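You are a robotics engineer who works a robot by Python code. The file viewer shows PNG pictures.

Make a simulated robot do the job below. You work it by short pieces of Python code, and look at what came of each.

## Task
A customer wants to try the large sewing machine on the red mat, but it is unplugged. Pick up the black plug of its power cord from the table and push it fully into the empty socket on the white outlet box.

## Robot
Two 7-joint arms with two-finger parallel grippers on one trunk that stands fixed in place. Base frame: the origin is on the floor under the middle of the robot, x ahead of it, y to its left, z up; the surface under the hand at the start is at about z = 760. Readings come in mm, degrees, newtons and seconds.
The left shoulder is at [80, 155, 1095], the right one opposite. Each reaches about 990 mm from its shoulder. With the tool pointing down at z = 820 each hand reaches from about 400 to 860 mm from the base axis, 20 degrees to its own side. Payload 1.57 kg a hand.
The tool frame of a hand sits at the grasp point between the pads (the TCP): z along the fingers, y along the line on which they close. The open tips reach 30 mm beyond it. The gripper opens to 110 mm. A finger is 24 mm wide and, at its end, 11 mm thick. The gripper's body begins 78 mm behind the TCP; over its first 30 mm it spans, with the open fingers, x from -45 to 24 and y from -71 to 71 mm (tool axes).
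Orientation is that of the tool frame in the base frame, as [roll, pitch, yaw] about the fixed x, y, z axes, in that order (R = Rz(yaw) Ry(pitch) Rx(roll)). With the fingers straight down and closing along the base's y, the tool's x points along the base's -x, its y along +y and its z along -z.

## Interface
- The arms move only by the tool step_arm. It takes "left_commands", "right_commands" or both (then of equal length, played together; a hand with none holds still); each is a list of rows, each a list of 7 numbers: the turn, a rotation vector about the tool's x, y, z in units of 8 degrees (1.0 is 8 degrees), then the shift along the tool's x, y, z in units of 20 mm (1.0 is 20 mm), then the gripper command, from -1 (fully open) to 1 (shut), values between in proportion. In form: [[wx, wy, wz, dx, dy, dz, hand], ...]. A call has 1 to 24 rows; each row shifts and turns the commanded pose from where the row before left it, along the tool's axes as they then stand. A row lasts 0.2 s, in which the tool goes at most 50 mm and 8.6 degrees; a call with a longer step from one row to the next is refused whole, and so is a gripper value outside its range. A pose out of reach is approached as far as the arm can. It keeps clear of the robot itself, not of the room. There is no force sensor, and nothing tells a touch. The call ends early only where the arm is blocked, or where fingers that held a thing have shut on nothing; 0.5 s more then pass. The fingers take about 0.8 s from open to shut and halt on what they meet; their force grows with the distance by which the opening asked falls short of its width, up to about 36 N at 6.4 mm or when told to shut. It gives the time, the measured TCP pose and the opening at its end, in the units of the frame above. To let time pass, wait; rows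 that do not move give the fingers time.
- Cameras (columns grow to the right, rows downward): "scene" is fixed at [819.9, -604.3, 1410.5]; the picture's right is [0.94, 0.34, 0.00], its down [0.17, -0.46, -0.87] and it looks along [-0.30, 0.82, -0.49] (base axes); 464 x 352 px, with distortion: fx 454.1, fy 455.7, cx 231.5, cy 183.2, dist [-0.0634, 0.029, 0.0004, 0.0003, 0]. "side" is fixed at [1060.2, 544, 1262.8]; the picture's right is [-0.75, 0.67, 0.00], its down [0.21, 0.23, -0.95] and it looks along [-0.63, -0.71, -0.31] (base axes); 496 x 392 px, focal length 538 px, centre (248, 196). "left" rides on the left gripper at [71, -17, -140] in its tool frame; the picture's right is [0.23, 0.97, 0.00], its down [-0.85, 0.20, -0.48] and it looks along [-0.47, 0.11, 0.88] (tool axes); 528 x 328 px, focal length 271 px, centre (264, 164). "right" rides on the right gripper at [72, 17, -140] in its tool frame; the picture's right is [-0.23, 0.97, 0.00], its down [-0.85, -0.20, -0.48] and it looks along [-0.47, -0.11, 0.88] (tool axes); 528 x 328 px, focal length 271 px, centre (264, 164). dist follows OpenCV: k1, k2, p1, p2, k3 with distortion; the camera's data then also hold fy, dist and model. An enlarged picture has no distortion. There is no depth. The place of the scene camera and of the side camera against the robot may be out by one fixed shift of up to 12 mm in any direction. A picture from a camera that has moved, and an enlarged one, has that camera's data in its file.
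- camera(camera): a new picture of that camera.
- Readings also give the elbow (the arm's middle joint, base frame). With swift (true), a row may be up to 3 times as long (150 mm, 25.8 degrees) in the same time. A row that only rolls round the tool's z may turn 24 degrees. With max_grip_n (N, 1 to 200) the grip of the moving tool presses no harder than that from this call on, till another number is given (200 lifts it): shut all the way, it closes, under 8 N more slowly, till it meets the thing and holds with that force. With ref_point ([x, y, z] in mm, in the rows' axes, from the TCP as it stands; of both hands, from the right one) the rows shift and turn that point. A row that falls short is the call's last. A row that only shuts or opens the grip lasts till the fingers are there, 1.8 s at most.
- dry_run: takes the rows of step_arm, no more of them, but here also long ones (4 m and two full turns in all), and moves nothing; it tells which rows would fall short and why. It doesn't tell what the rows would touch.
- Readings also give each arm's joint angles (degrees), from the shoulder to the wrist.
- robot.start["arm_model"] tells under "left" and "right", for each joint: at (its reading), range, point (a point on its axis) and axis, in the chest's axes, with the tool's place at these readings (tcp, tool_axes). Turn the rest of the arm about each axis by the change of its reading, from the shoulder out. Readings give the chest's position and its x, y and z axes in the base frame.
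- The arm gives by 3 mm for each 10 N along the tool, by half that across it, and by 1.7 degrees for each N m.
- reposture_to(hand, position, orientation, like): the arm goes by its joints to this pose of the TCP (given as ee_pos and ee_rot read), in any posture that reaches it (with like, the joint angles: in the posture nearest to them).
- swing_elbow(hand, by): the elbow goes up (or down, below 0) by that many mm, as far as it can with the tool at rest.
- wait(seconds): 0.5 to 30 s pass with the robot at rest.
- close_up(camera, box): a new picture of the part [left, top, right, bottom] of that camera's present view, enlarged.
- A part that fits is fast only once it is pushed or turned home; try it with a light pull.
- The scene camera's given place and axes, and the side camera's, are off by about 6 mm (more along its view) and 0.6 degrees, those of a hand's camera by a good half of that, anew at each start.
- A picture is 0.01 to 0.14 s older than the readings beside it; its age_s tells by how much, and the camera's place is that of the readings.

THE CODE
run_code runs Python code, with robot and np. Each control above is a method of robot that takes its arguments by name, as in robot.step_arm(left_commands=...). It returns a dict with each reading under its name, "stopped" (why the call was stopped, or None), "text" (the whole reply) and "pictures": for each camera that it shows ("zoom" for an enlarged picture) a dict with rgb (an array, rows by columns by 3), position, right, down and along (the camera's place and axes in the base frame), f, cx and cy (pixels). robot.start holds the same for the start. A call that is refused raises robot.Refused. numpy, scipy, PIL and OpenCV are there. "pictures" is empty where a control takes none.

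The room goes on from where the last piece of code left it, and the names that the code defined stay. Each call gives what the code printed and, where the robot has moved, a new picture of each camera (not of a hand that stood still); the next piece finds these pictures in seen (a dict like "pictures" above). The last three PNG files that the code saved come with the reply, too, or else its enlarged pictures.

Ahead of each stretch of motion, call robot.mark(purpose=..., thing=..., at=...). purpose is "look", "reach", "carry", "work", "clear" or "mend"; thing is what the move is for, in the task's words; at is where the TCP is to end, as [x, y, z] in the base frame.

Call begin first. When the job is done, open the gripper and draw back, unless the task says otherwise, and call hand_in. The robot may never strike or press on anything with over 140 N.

Request:
begin()

```text
The code runs in /workdir/runs/start0.
time: 0.0
left_ee_pos: [468.0, 211.6, 1195.5]
left_ee_rot: [180.0, -0.1, -180.0]
left_width: 109.8
left_joint angles: [-0.1, -0.3, -0.2, 103.7, -9.4, 76.6, 2.1]
left_elbow: [116.4, 216.3, 1482.6]
right_ee_pos: [542.4, -198.6, 1165.1]
right_ee_rot: [-180.0, -0.1, 180.0]
right_width: 110.0
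right_joint angles: [-5.3, 11.1, -5.1, 95.0, -8.5, 74.0, 2.5]
right_elbow: [192.5, -208.4, 1467.5]
chest position: [82.9, 0.2, 1094.2]
chest axes: [[1.0, 0.0, -0.0026], [0.0, 1.0, 0.0], [0.0026, 0.0, 1.0]]
at 0 s; pictures: scene, right, left, side
```

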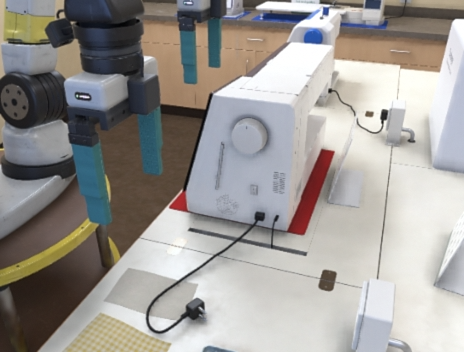

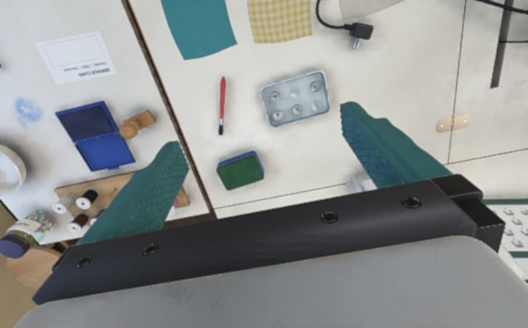

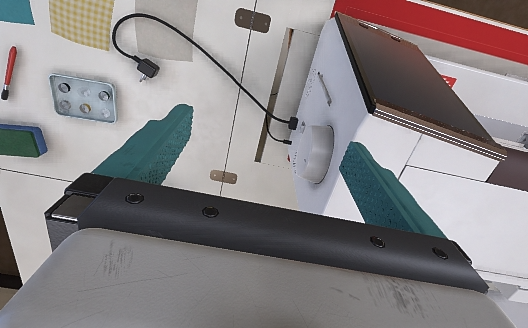

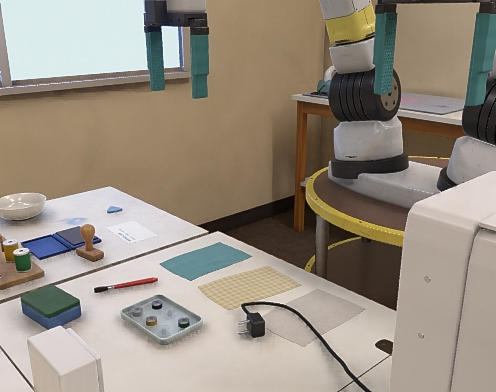

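```python
import json
print({k:v for k,v in robot.start.items() if k not in ('pictures',)})
for k,p in robot.start['pictures'].items():
    print(k,{a:b for a,b in p.items() if a!='rgb'})
from PIL import Image
def save(p,name,s=1):
    im=Image.fromarray(np.asarray(p['rgb']).astype(np.uint8))
    if s!=1: im=im.resize((int(im.width*s),int(im.height*s)),Image.LANCZOS)
    im.save(name)
Z={}
def zoom(cam,box,name):
    r=robot.close_up(camera=cam,box=box)
    p=r['pictures']['zoom']; Z[name]=p; save(p,name+'.png')
    print(name,p['rgb'].shape,{a:b for a,b in p.items() if a!='rgb'})
    return p
zoom('scene',[165,280,235,335],'s_plug')
zoom('side',[215,290,295,355],'d_plug')
zoom('scene',[330,262,440,352],'s_box')
```

```text
{'stopped': None, 'text': 'time: 0.0\nleft_ee_pos: [468.0, 211.6, 1195.5]\nleft_ee_rot: [180.0, -0.1, -180.0]\nleft_width: 109.8\nleft_joint angles: [-0.1, -0.3, -0.2, 103.7, -9.4, 76.6, 2.1]\nleft_elbow: [116.4, 216.3, 1482.6]\nright_ee_pos: [542.4, -198.6, 1165.1]\nright_ee_rot: [-180.0, -0.1, 180.0]\nright_width: 110.0\nright_joint angles: [-5.3, 11.1, -5.1, 95.0, -8.5, 74.0, 2.5]\nright_elbow: [192.5, -208.4, 1467.5]\nchest position: [82.9, 0.2, 1094.2]\nchest axes: [[1.0, 0.0, -0.0026], [0.0, 1.0, 0.0], [0.0026, 0.0, 1.0]]', 'time': 0.0, 'left_ee_pos': [468.0, 211.6, 1195.5], 'left_ee_rot': [180.0, -0.1, -180.0], 'left_width': 109.8, 'left_joint angles': [-0.1, -0.3, -0.2, 103.7, -9.4, 76.6, 2.1], 'left_elbow': [116.4, 216.3, 1482.6], 'right_ee_pos': [542.4, -198.6, 1165.1], 'right_ee_rot': [-180.0, -0.1, 180.0], 'right_width': 110.0, 'right_joint angles': [-5.3, 11.1, -5.1, 95.0, -8.5, 74.0, 2.5], 'right_elbow': [192.5, -208.4, 1467.5], 'chest position': [82.9, 0.2, 1094.2], 'chest axes': [[1.0, 0.0, -0.0026], [0.0, 1.0, 0.0], [0.0026, 0.0, 1.0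]], 'arm_model': {'left': {'at': [-0.08, -0.28, -0.15, 103.72, -9.42, 76.63, 2.11], 'range': [[-129.0, 129.0], [-84.0, 118.0], [-147.0, 147.0], [2.0, 147.0], [-164.0, 164.0], [-115.0, 115.0], [-172.0, 172.0]], 'point': [[-2.5, 131.1, -147.8], [-2.9, 155.0, 0.3], [-3.7, 173.7, 116.5], [32.8, 217.5, 387.8], [149.9, 219.5, 399.5], [380.1, 211.0, 345.8], [380.4, 211.0, 275.8]], 'axis': [[-0.0026, 0.1593, 0.9872], [0.0019, 0.9872, -0.1593], [0.0074, -0.1593, -0.9872], [-0.0008, 0.9872, -0.1593], [-0.9732, 0.0359, 0.2271], [0.0369, 0.9993, 0.0001], [-0.0042, 0.0, 1.0]], 'slides': [False, False, False, False, False, False, False], 'tcp': [381.1, 211.0, 102.8], 'tool_axes': [[-1.0, 0.0, -0.0042], [0.0, 1.0, 0.0], [0.0042, 0.0, -1.0]]}, 'right': {'at': [-5.25, 11.11, -5.15, 95.03, -8.51, 74.01, 2.55], 'range': [[-129.0, 129.0], [-84.0, 118.0], [-147.0, 147.0], [2.0, 147.0], [-164.0, 164.0], [-115.0, 115.0], [-172.0, 172.0]], 'point': [[-2.5, -131.1, -147.8], [-2.9, -155.0, 0.3], [19.4, -171.4, 114.7], [109.2, -208.3, 374.3], [226.8, -208.8, 380.8], [454.2, -198.7, 316.6], [454.5, -198.7, 246.6]], 'axis': [[0.0026, 0.1593, -0.9872], [-0.0919, 0.9831, 0.1584], [0.1894, -0.1389, 0.972], [-0.0038, 0.9898, 0.1422], [0.9615, 0.0427, -0.2714], [-0.0444, 0.999, -0.0002], [0.0042, 0.0, -1.0]], 'slides': [False, False, False, False, False, False, False], 'tcp': [455.3, -198.7, 73.6], 'tool_axes': [[-1.0, 0.0, -0.0042], [0.0, 1.0, 0.0], [0.0042, 0.0, -1.0]]}}}
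scene {'position': array([ 819.9, -604.3, 1410.5]), 'right': array([0.9403, 0.3405, 0.    ]), 'down': array([ 0.1677, -0.463 , -0.8703]), 'along': array([-0.2963,  0.8183, -0.4925]), 'f': 454.1, 'cx': 231.5, 'cy': 183.2, 'fy': 455.7, 'dist': array([-0.0634,  0.029 ,  0.0004,  0.0003,  0.    ]), 'model': 'radial', 'age_s': 0.089}
right {'position': array([ 469.6, -182.9, 1305.2]), 'right': array([2.262e-01, 9.741e-01, 3.000e-04]), 'down': array([ 0.8559, -0.1989,  0.4773]), 'along': array([ 0.4651, -0.1077, -0.8788]), 'f': 270.7, 'cx': 264.0, 'cy': 164.0, 'age_s': 0.044}
left {'position': array([ 395.5,  195. , 1336.1]), 'right': array([-0.228 ,  0.9736, -0.0013]), 'down': array([0.8561, 0.2011, 0.4761]), 'along': array([ 0.4639,  0.1075, -0.8794]), 'f': 270.7, 'cx': 264.0, 'cy': 164.0, 'age_s': 0.031}
side {'position': array([1060.2,  544. , 1262.8]), 'right': array([-0.7458,  0.6662,  0.    ]), 'down': array([ 0.2094,  0.2345, -0.9493]), 'along': array([-0.6324, -0.708 , -0.3144]), 'f': 538.5, 'cx': 248.0, 'cy': 196.0, 'age_s': 0.04}
s_plug (354, 464, 3) {'position': array([ 819.9, -604.3, 1410.5]), 'right': array([0.9403, 0.3405, 0.    ]), 'down': array([ 0.1677, -0.463 , -0.8703]), 'along': array([-0.2963,  0.8183, -0.4925]), 'f': 2886.8, 'cx': 433.9, 'cy': -614.8, 'age_s': 0.089}
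d_plug (392, 496, 3) {'position': array([1060.2,  544. , 1262.8]), 'right': array([-0.7458,  0.6662,  0.    ]), 'down': array([ 0.2094,  0.2345, -0.9493]), 'along': array([-0.6324, -0.708 , -0.3144]), 'f': 3247.6, 'cx': 205.8, 'cy': -566.9, 'age_s': 0.04}
s_box (354, 464, 3) {'position': array([ 819.9, -604.3, 1410.5]), 'right': array([0.9403, 0.3405, 0.    ]), 'down': array([ 0.1677, -0.463 , -0.8703]), 'along': array([-0.2963,  0.8183, -0.4925]), 'f': 1741.7, 'cx': -365.1, 'cy': -302.7, 'age_s': 0.089}
at 0 s; pictures: s_plug.png, d_plug.png, s_box.png
```

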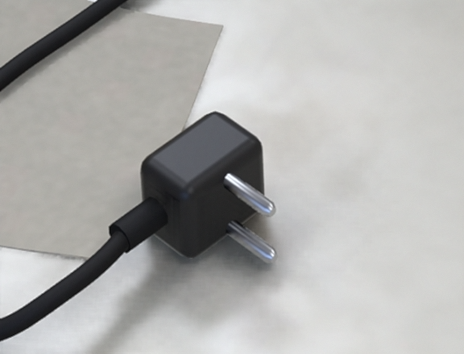

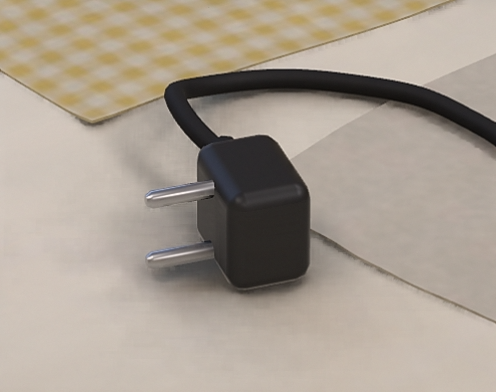

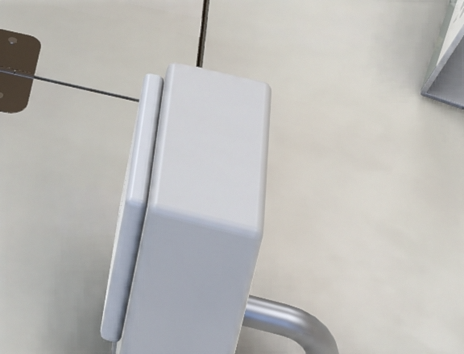

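```python
zoom('side',[10,310,120,392],'d_box')
zoom('scene',[360,85,430,155],'s_box2')
zoom('right',[320,150,400,210],'r_box')
```

```text
d_box (392, 496, 3) {'position': array([1060.2,  544. , 1262.8]), 'right': array([-0.7458,  0.6662,  0.    ]), 'down': array([ 0.2094,  0.2345, -0.9493]), 'along': array([-0.6324, -0.708 , -0.3144]), 'f': 2428.2, 'cx': 1073.2, 'cy': -491.8, 'age_s': 0.04}
s_box2 (354, 464, 3) {'position': array([ 819.9, -604.3, 1410.5]), 'right': array([0.9403, 0.3405, 0.    ]), 'down': array([ 0.1677, -0.463 , -0.8703]), 'along': array([-0.2963,  0.8183, -0.4925]), 'f': 2267.0, 'cx': -592.7, 'cy': 495.5, 'age_s': 0.089}
r_box (328, 528, 3) {'position': array([ 469.6, -182.9, 1305.2]), 'right': array([2.262e-01, 9.741e-01, 3.000e-04]), 'down': array([ 0.8559, -0.1989,  0.4773]), 'along': array([ 0.4651, -0.1077, -0.8788]), 'f': 1479.9, 'cx': -260.8, 'cy': 76.5, 'age_s': 0.044}
at 0 s; pictures: d_box.png, s_box2.png, r_box.png
```

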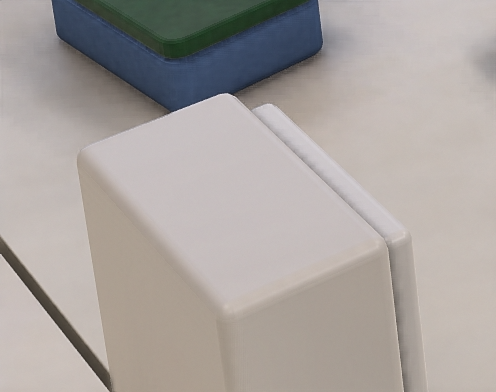

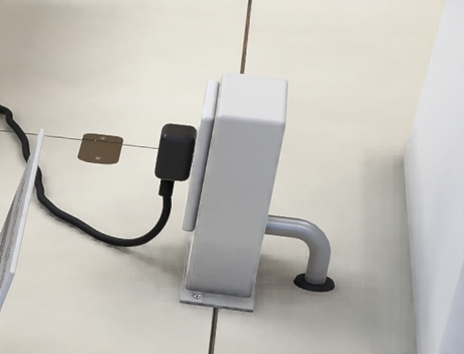

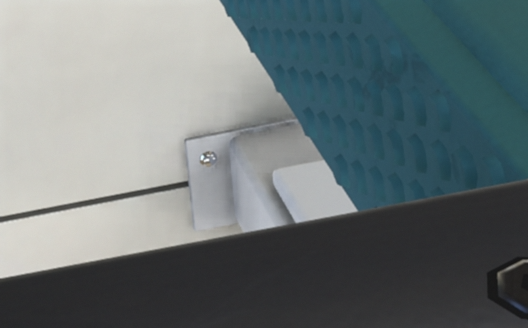

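```python
S=robot.start['pictures']
save(S['scene'],'a.png',3);save(S['right'],'b.png',3);save(S['left'],'c.png',3)
```

```text
at 0 s; pictures: a.png, b.png, c.png
```

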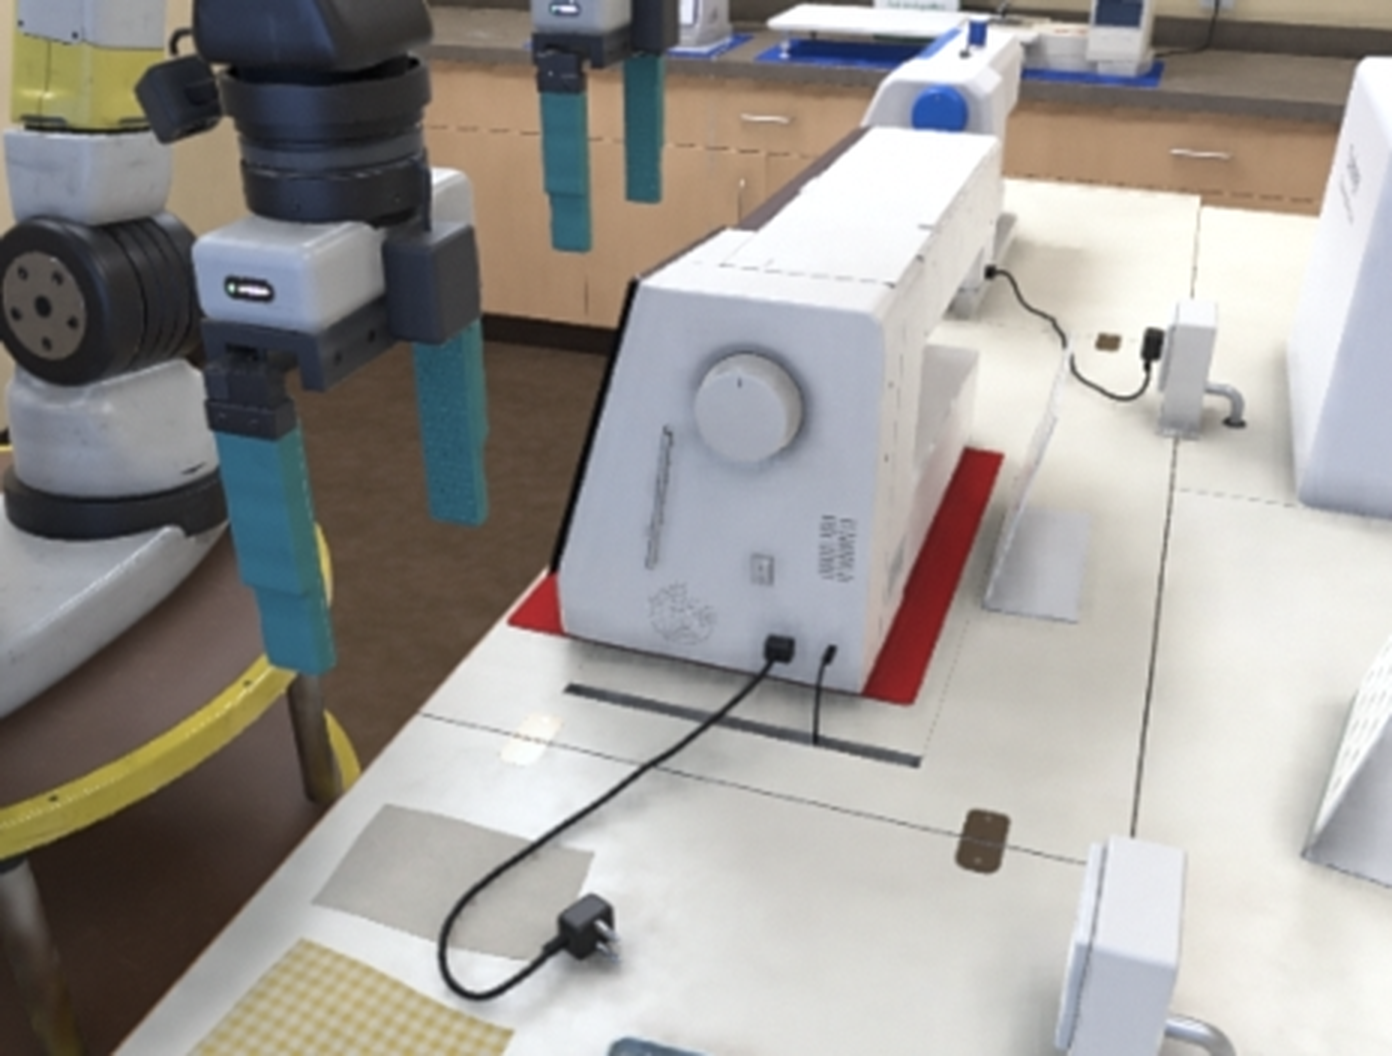

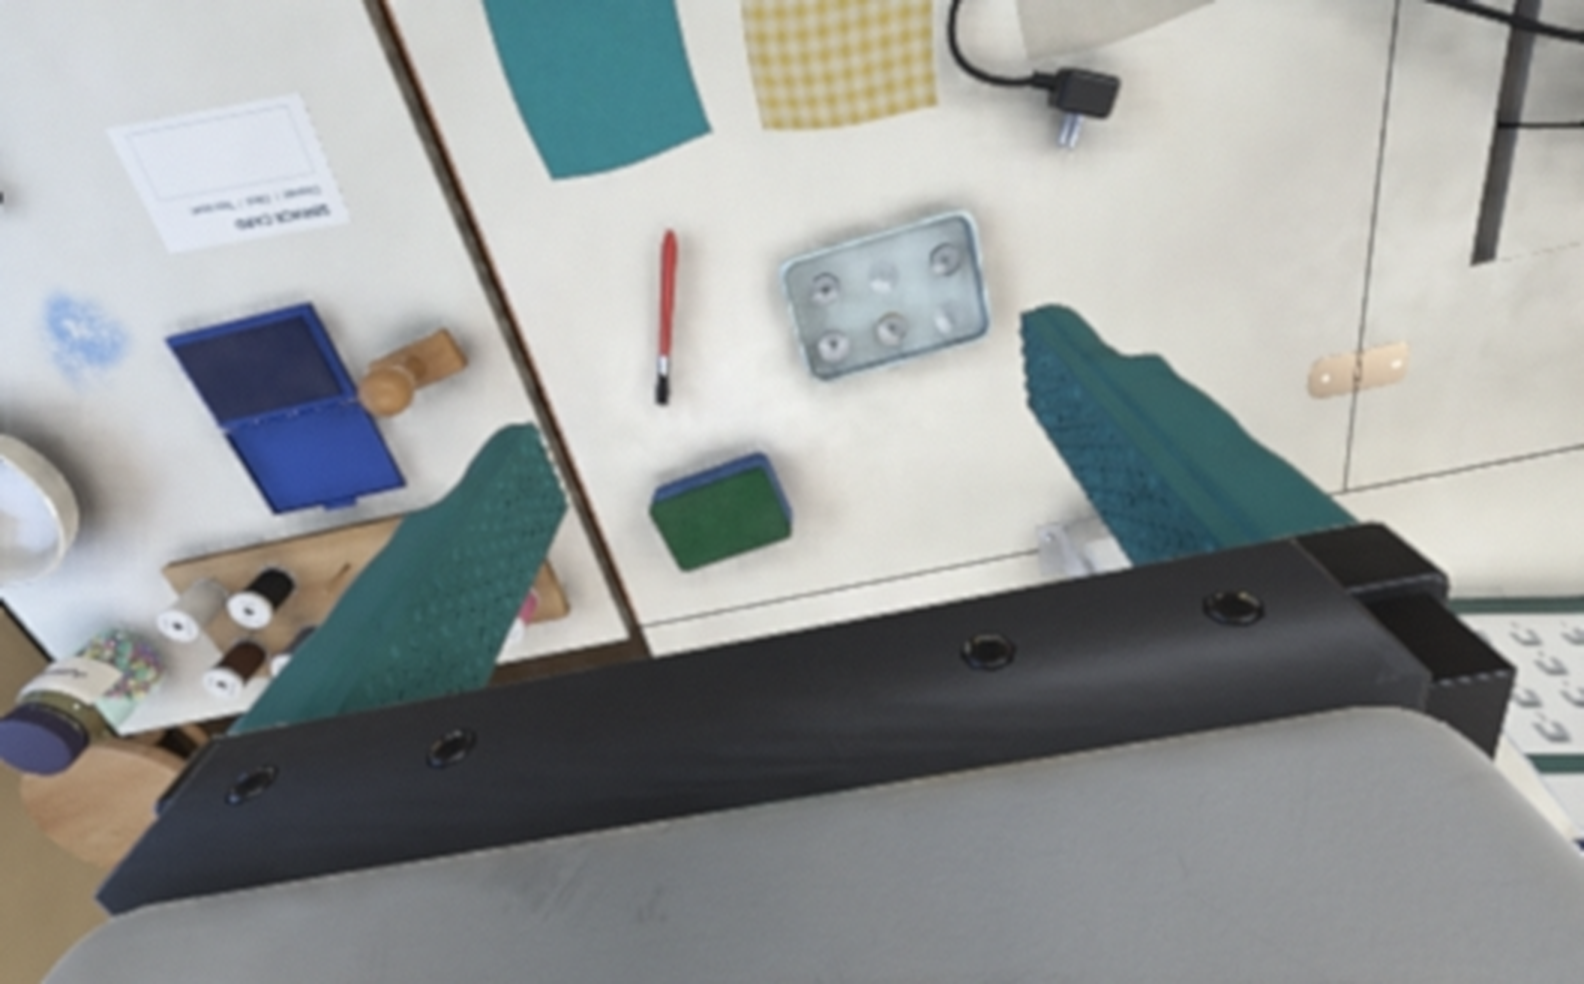

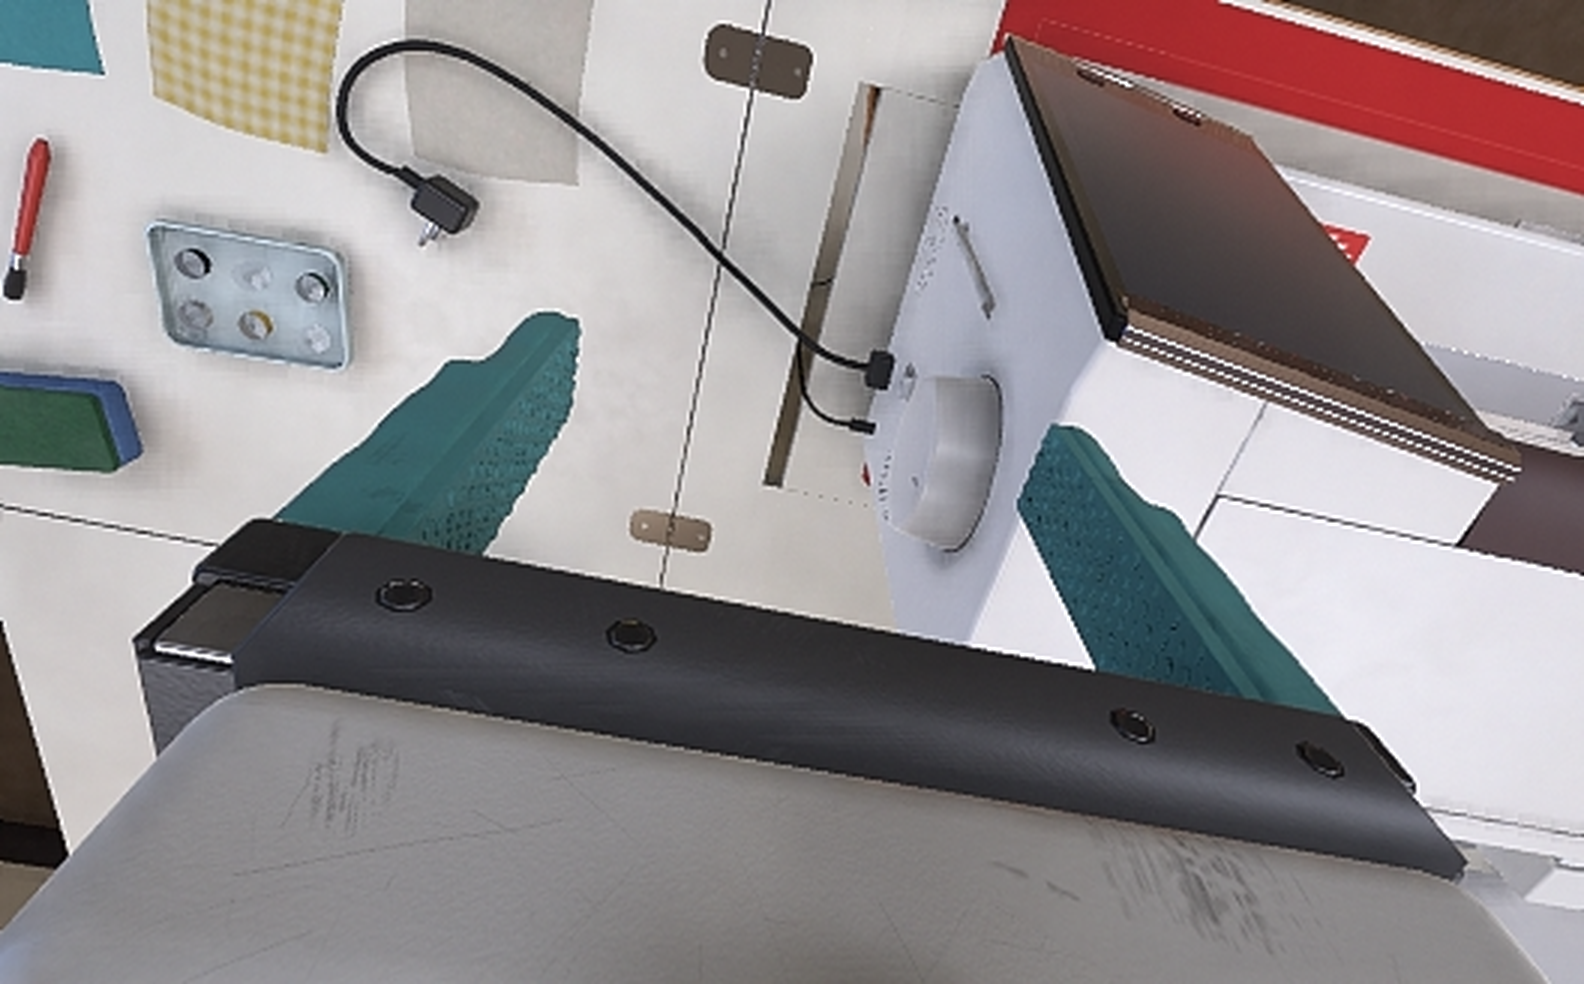

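```python
zoom('right',[315,3,403,58],'r_plug')
zoom('left',[100,40,188,95],'l_plug')
zoom('scene',[368,98,408,138],'s_box2b')
```

```text
r_plug (328, 528, 3) {'position': array([ 469.6, -182.9, 1305.2]), 'right': array([2.262e-01, 9.741e-01, 3.000e-04]), 'down': array([ 0.8559, -0.1989,  0.4773]), 'along': array([ 0.4651, -0.1077, -0.8788]), 'f': 1614.4, 'cx': -302.5, 'cy': 960.1, 'age_s': 0.044}
l_plug (328, 528, 3) {'position': array([ 395.5,  195. , 1336.1]), 'right': array([-0.228 ,  0.9736, -0.0013]), 'down': array([0.8561, 0.2011, 0.4761]), 'along': array([ 0.4639,  0.1075, -0.8794]), 'f': 1614.4, 'cx': 979.6, 'cy': 739.5, 'age_s': 0.031}
s_box2b (354, 464, 3) {'position': array([ 819.9, -604.3, 1410.5]), 'right': array([0.9403, 0.3405, 0.    ]), 'down': array([ 0.1677, -0.463 , -0.8703]), 'along': array([-0.2963,  0.8183, -0.4925]), 'f': 3964.8, 'cx': -1146.2, 'cy': 750.0, 'age_s': 0.089}
at 0 s; pictures: r_plug.png, l_plug.png, s_box2b.png
```

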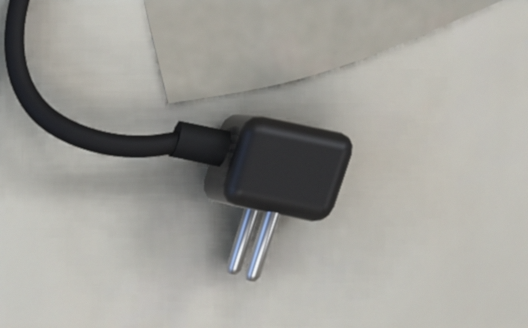

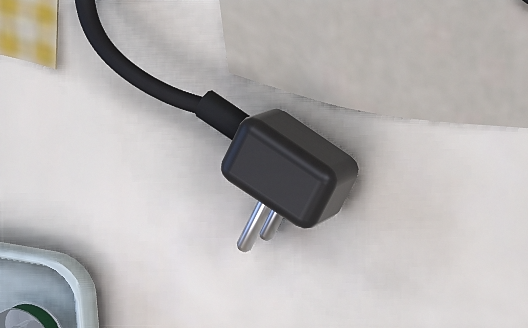

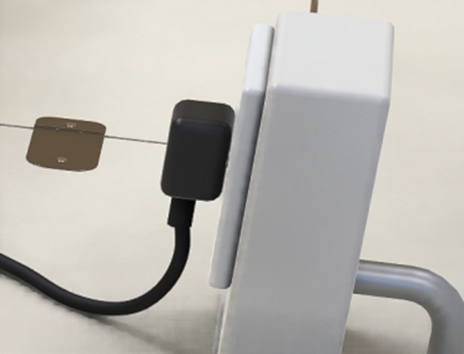

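```python
from scipy.spatial.transform import Rotation as Rot
from scipy.optimize import least_squares
import cv2
np.set_printoptions(precision=2,suppress=True)
def ray(p,u,v):
    if 'dist' in p and p.get('dist') is not None:
        K=np.array([[p['f'],0,p['cx']],[0,p['fy'],p['cy']],[0,0,1]])
        x,y=cv2.undistortPoints(np.array([[[u,v]]],float),K,np.array(p['dist']))[0,0]
    else: x,y=(u-p['cx'])/p['f'],(v-p['cy'])/p['f']
    d=np.array(p['along'])+x*np.array(p['right'])+y*np.array(p['down'])
    return np.array(p['position'],float),d/np.linalg.norm(d)
def proj(p,X):
    X=np.asarray(X,float)-p['position']
    z=X@p['along']
    return np.stack([p['cx']+p['f']*(X@p['right'])/z,p['cy']+p['f']*(X@p['down'])/z],-1)
def tri(obs):
    A=np.zeros((3,3));b=np.zeros(3);rs=[]
    for n,u,v in obs:
        o,d=ray(Z[n],u,v);M=np.eye(3)-np.outer(d,d);A+=M;b+=M@o;rs.append((o,M))
    X=np.linalg.solve(A,b)
    return X,np.array([np.linalg.norm(M@(X-o)) for o,M in rs])
def onz(n,u,v,z):
    o,d=ray(Z[n],u,v);return o+d*(z-o[2])/d[2]
for k in S: Z[k+'0']=S[k]
up=[('s_plug',271,210),('d_plug',147,199),('r_plug',252,279),('l_plug',243,249)]
lo=[('s_plug',271,257),('d_plug',147,260),('r_plug',233,272),('l_plug',265,238)]
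for o in (up,lo):
    print(tri(o),tri(o[:2]),tri(o[2:]))
print('cloth corner',tri([('s_plug',223,25),('left0',577/3,184/3),]))
print('cloth corner2',tri([('r_plug',168,103),('l_plug',226,73),]))
print('yellow corner',tri([('d_plug',90,123),('l_plug',56,69),('right0',938/3,104/3)]))
# box top
print('box top corners')
print(tri([('s_box',168,64),('d_box',384,243)]))
print(tri([('s_box',271,83),('d_box',224,314)]))
print(tri([('s_box',262,238),('d_box',78,153)]))
print(tri([('s_box',150,207),('d_box',228,93)]))
print('plate',tri([('s_box',146,74),('d_box',410,233)]),tri([('s_box',128,199),('d_box',270,103),('r_box',274,171)]))
```

```text
(array([561.13, -32.09, 782.69]), array([ 5.79, 10.6 ,  3.59, 11.33])) (array([562.7 , -41.16, 787.66]), array([3.78, 3.78])) (array([563.58, -26.93, 766.03]), array([3.3, 3.3]))
(array([560.98, -32.31, 763.69]), array([ 5.83, 10.54,  3.61, 11.59])) (array([562.39, -41.48, 768.57]), array([3.57, 3.57])) (array([563.59, -27.03, 746.43]), array([3.49, 3.49]))
cloth corner (array([504.23,  67.44, 745.55]), array([2.82, 2.82]))
cloth corner2 (array([511.23, -42.35, 743.96]), array([3.72, 3.72]))
yellow corner (array([ 521.59, -100.1 ,  764.9 ]), array([ 9.09, 11.1 ,  5.8 ]))
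box top corners
(array([839.69,  31.95, 889.8 ]), array([0.94, 0.94]))
(array([882.75,  33.58, 890.61]), array([1.14, 1.14]))
(array([883.11, -60.2 , 890.3 ]), array([1.17, 1.17]))
(array([840.63, -59.84, 891.58]), array([0.75, 0.75]))
plate (array([830.82,  27.04, 885.8 ]), array([1.44, 1.44])) (array([816.36, -58.21, 871.22]), array([21.89, 14.99, 31.84]))
at 0 s; pictures: none, as the robot has not moved
```

```python
import time
SZ={'scene':(464,352),'side':(496,392),'left':(528,328),'right':(528,328)}
def mosaic(cam,name,s=4,box=None):
    W,H=SZ[cam]
    r=robot.camera(camera=cam); base=r['pictures'][cam]
    if box is None: box=[0,0,W,H]
    f=base['f']*s; cx=(base['cx']-box[0])*s; cy=(base['cy']-box[1])*s
    w,h=int((box[2]-box[0])*s),int((box[3]-box[1])*s)
    acc=np.zeros((h,w,3));wt=np.zeros((h,w))
    tw,th=W/s,H/s
    nx=int(np.ceil((box[2]-box[0]-tw)/(tw*0.92)))+1; ny=int(np.ceil((box[3]-box[1]-th)/(th*0.92)))+1
    for x in np.linspace(box[0],box[2]-tw,nx):
        for y in np.linspace(box[1],box[3]-th,ny):
            p=robot.close_up(camera=cam,box=[int(round(x)),int(round(y)),int(round(x+tw)),int(round(y+th))])['pictures']['zoom']
            k=f/p['f']
            M=np.array([[k,0,cx-k*p['cx']],[0,k,cy-k*p['cy']]])
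            im=np.asarray(p['rgb']).astype(np.float32)
            m=np.zeros(im.shape[:2],np.float32);m[2:-2,2:-2]=1
            a=cv2.warpAffine(im,M,(w,h),flags=cv2.INTER_CUBIC);mm=cv2.warpAffine(m,M,(w,h))
            acc+=a*mm[...,None];wt+=mm
    out=np.clip(acc/np.maximum(wt,1e-6)[...,None],0,255).astype(np.uint8)
    Z[name]=dict(rgb=out,position=np.array(p['position']),right=np.array(p['right']),down=np.array(p['down']),along=np.array(p['along']),f=f,cx=cx,cy=cy,cam=cam)
    save(Z[name],name+'.png')
    return r
t=time.time()
r=mosaic('left','L0');print(r['text'],r.keys())
mosaic('scene','S0');mosaic('side','D0');mosaic('right','R0')
print(time.time()-t)
```

```text
taken dict_keys(['stopped', 'text', 'taken', 'pictures'])
43.50936579704285
at 0 s; pictures: S0.png, D0.png
```

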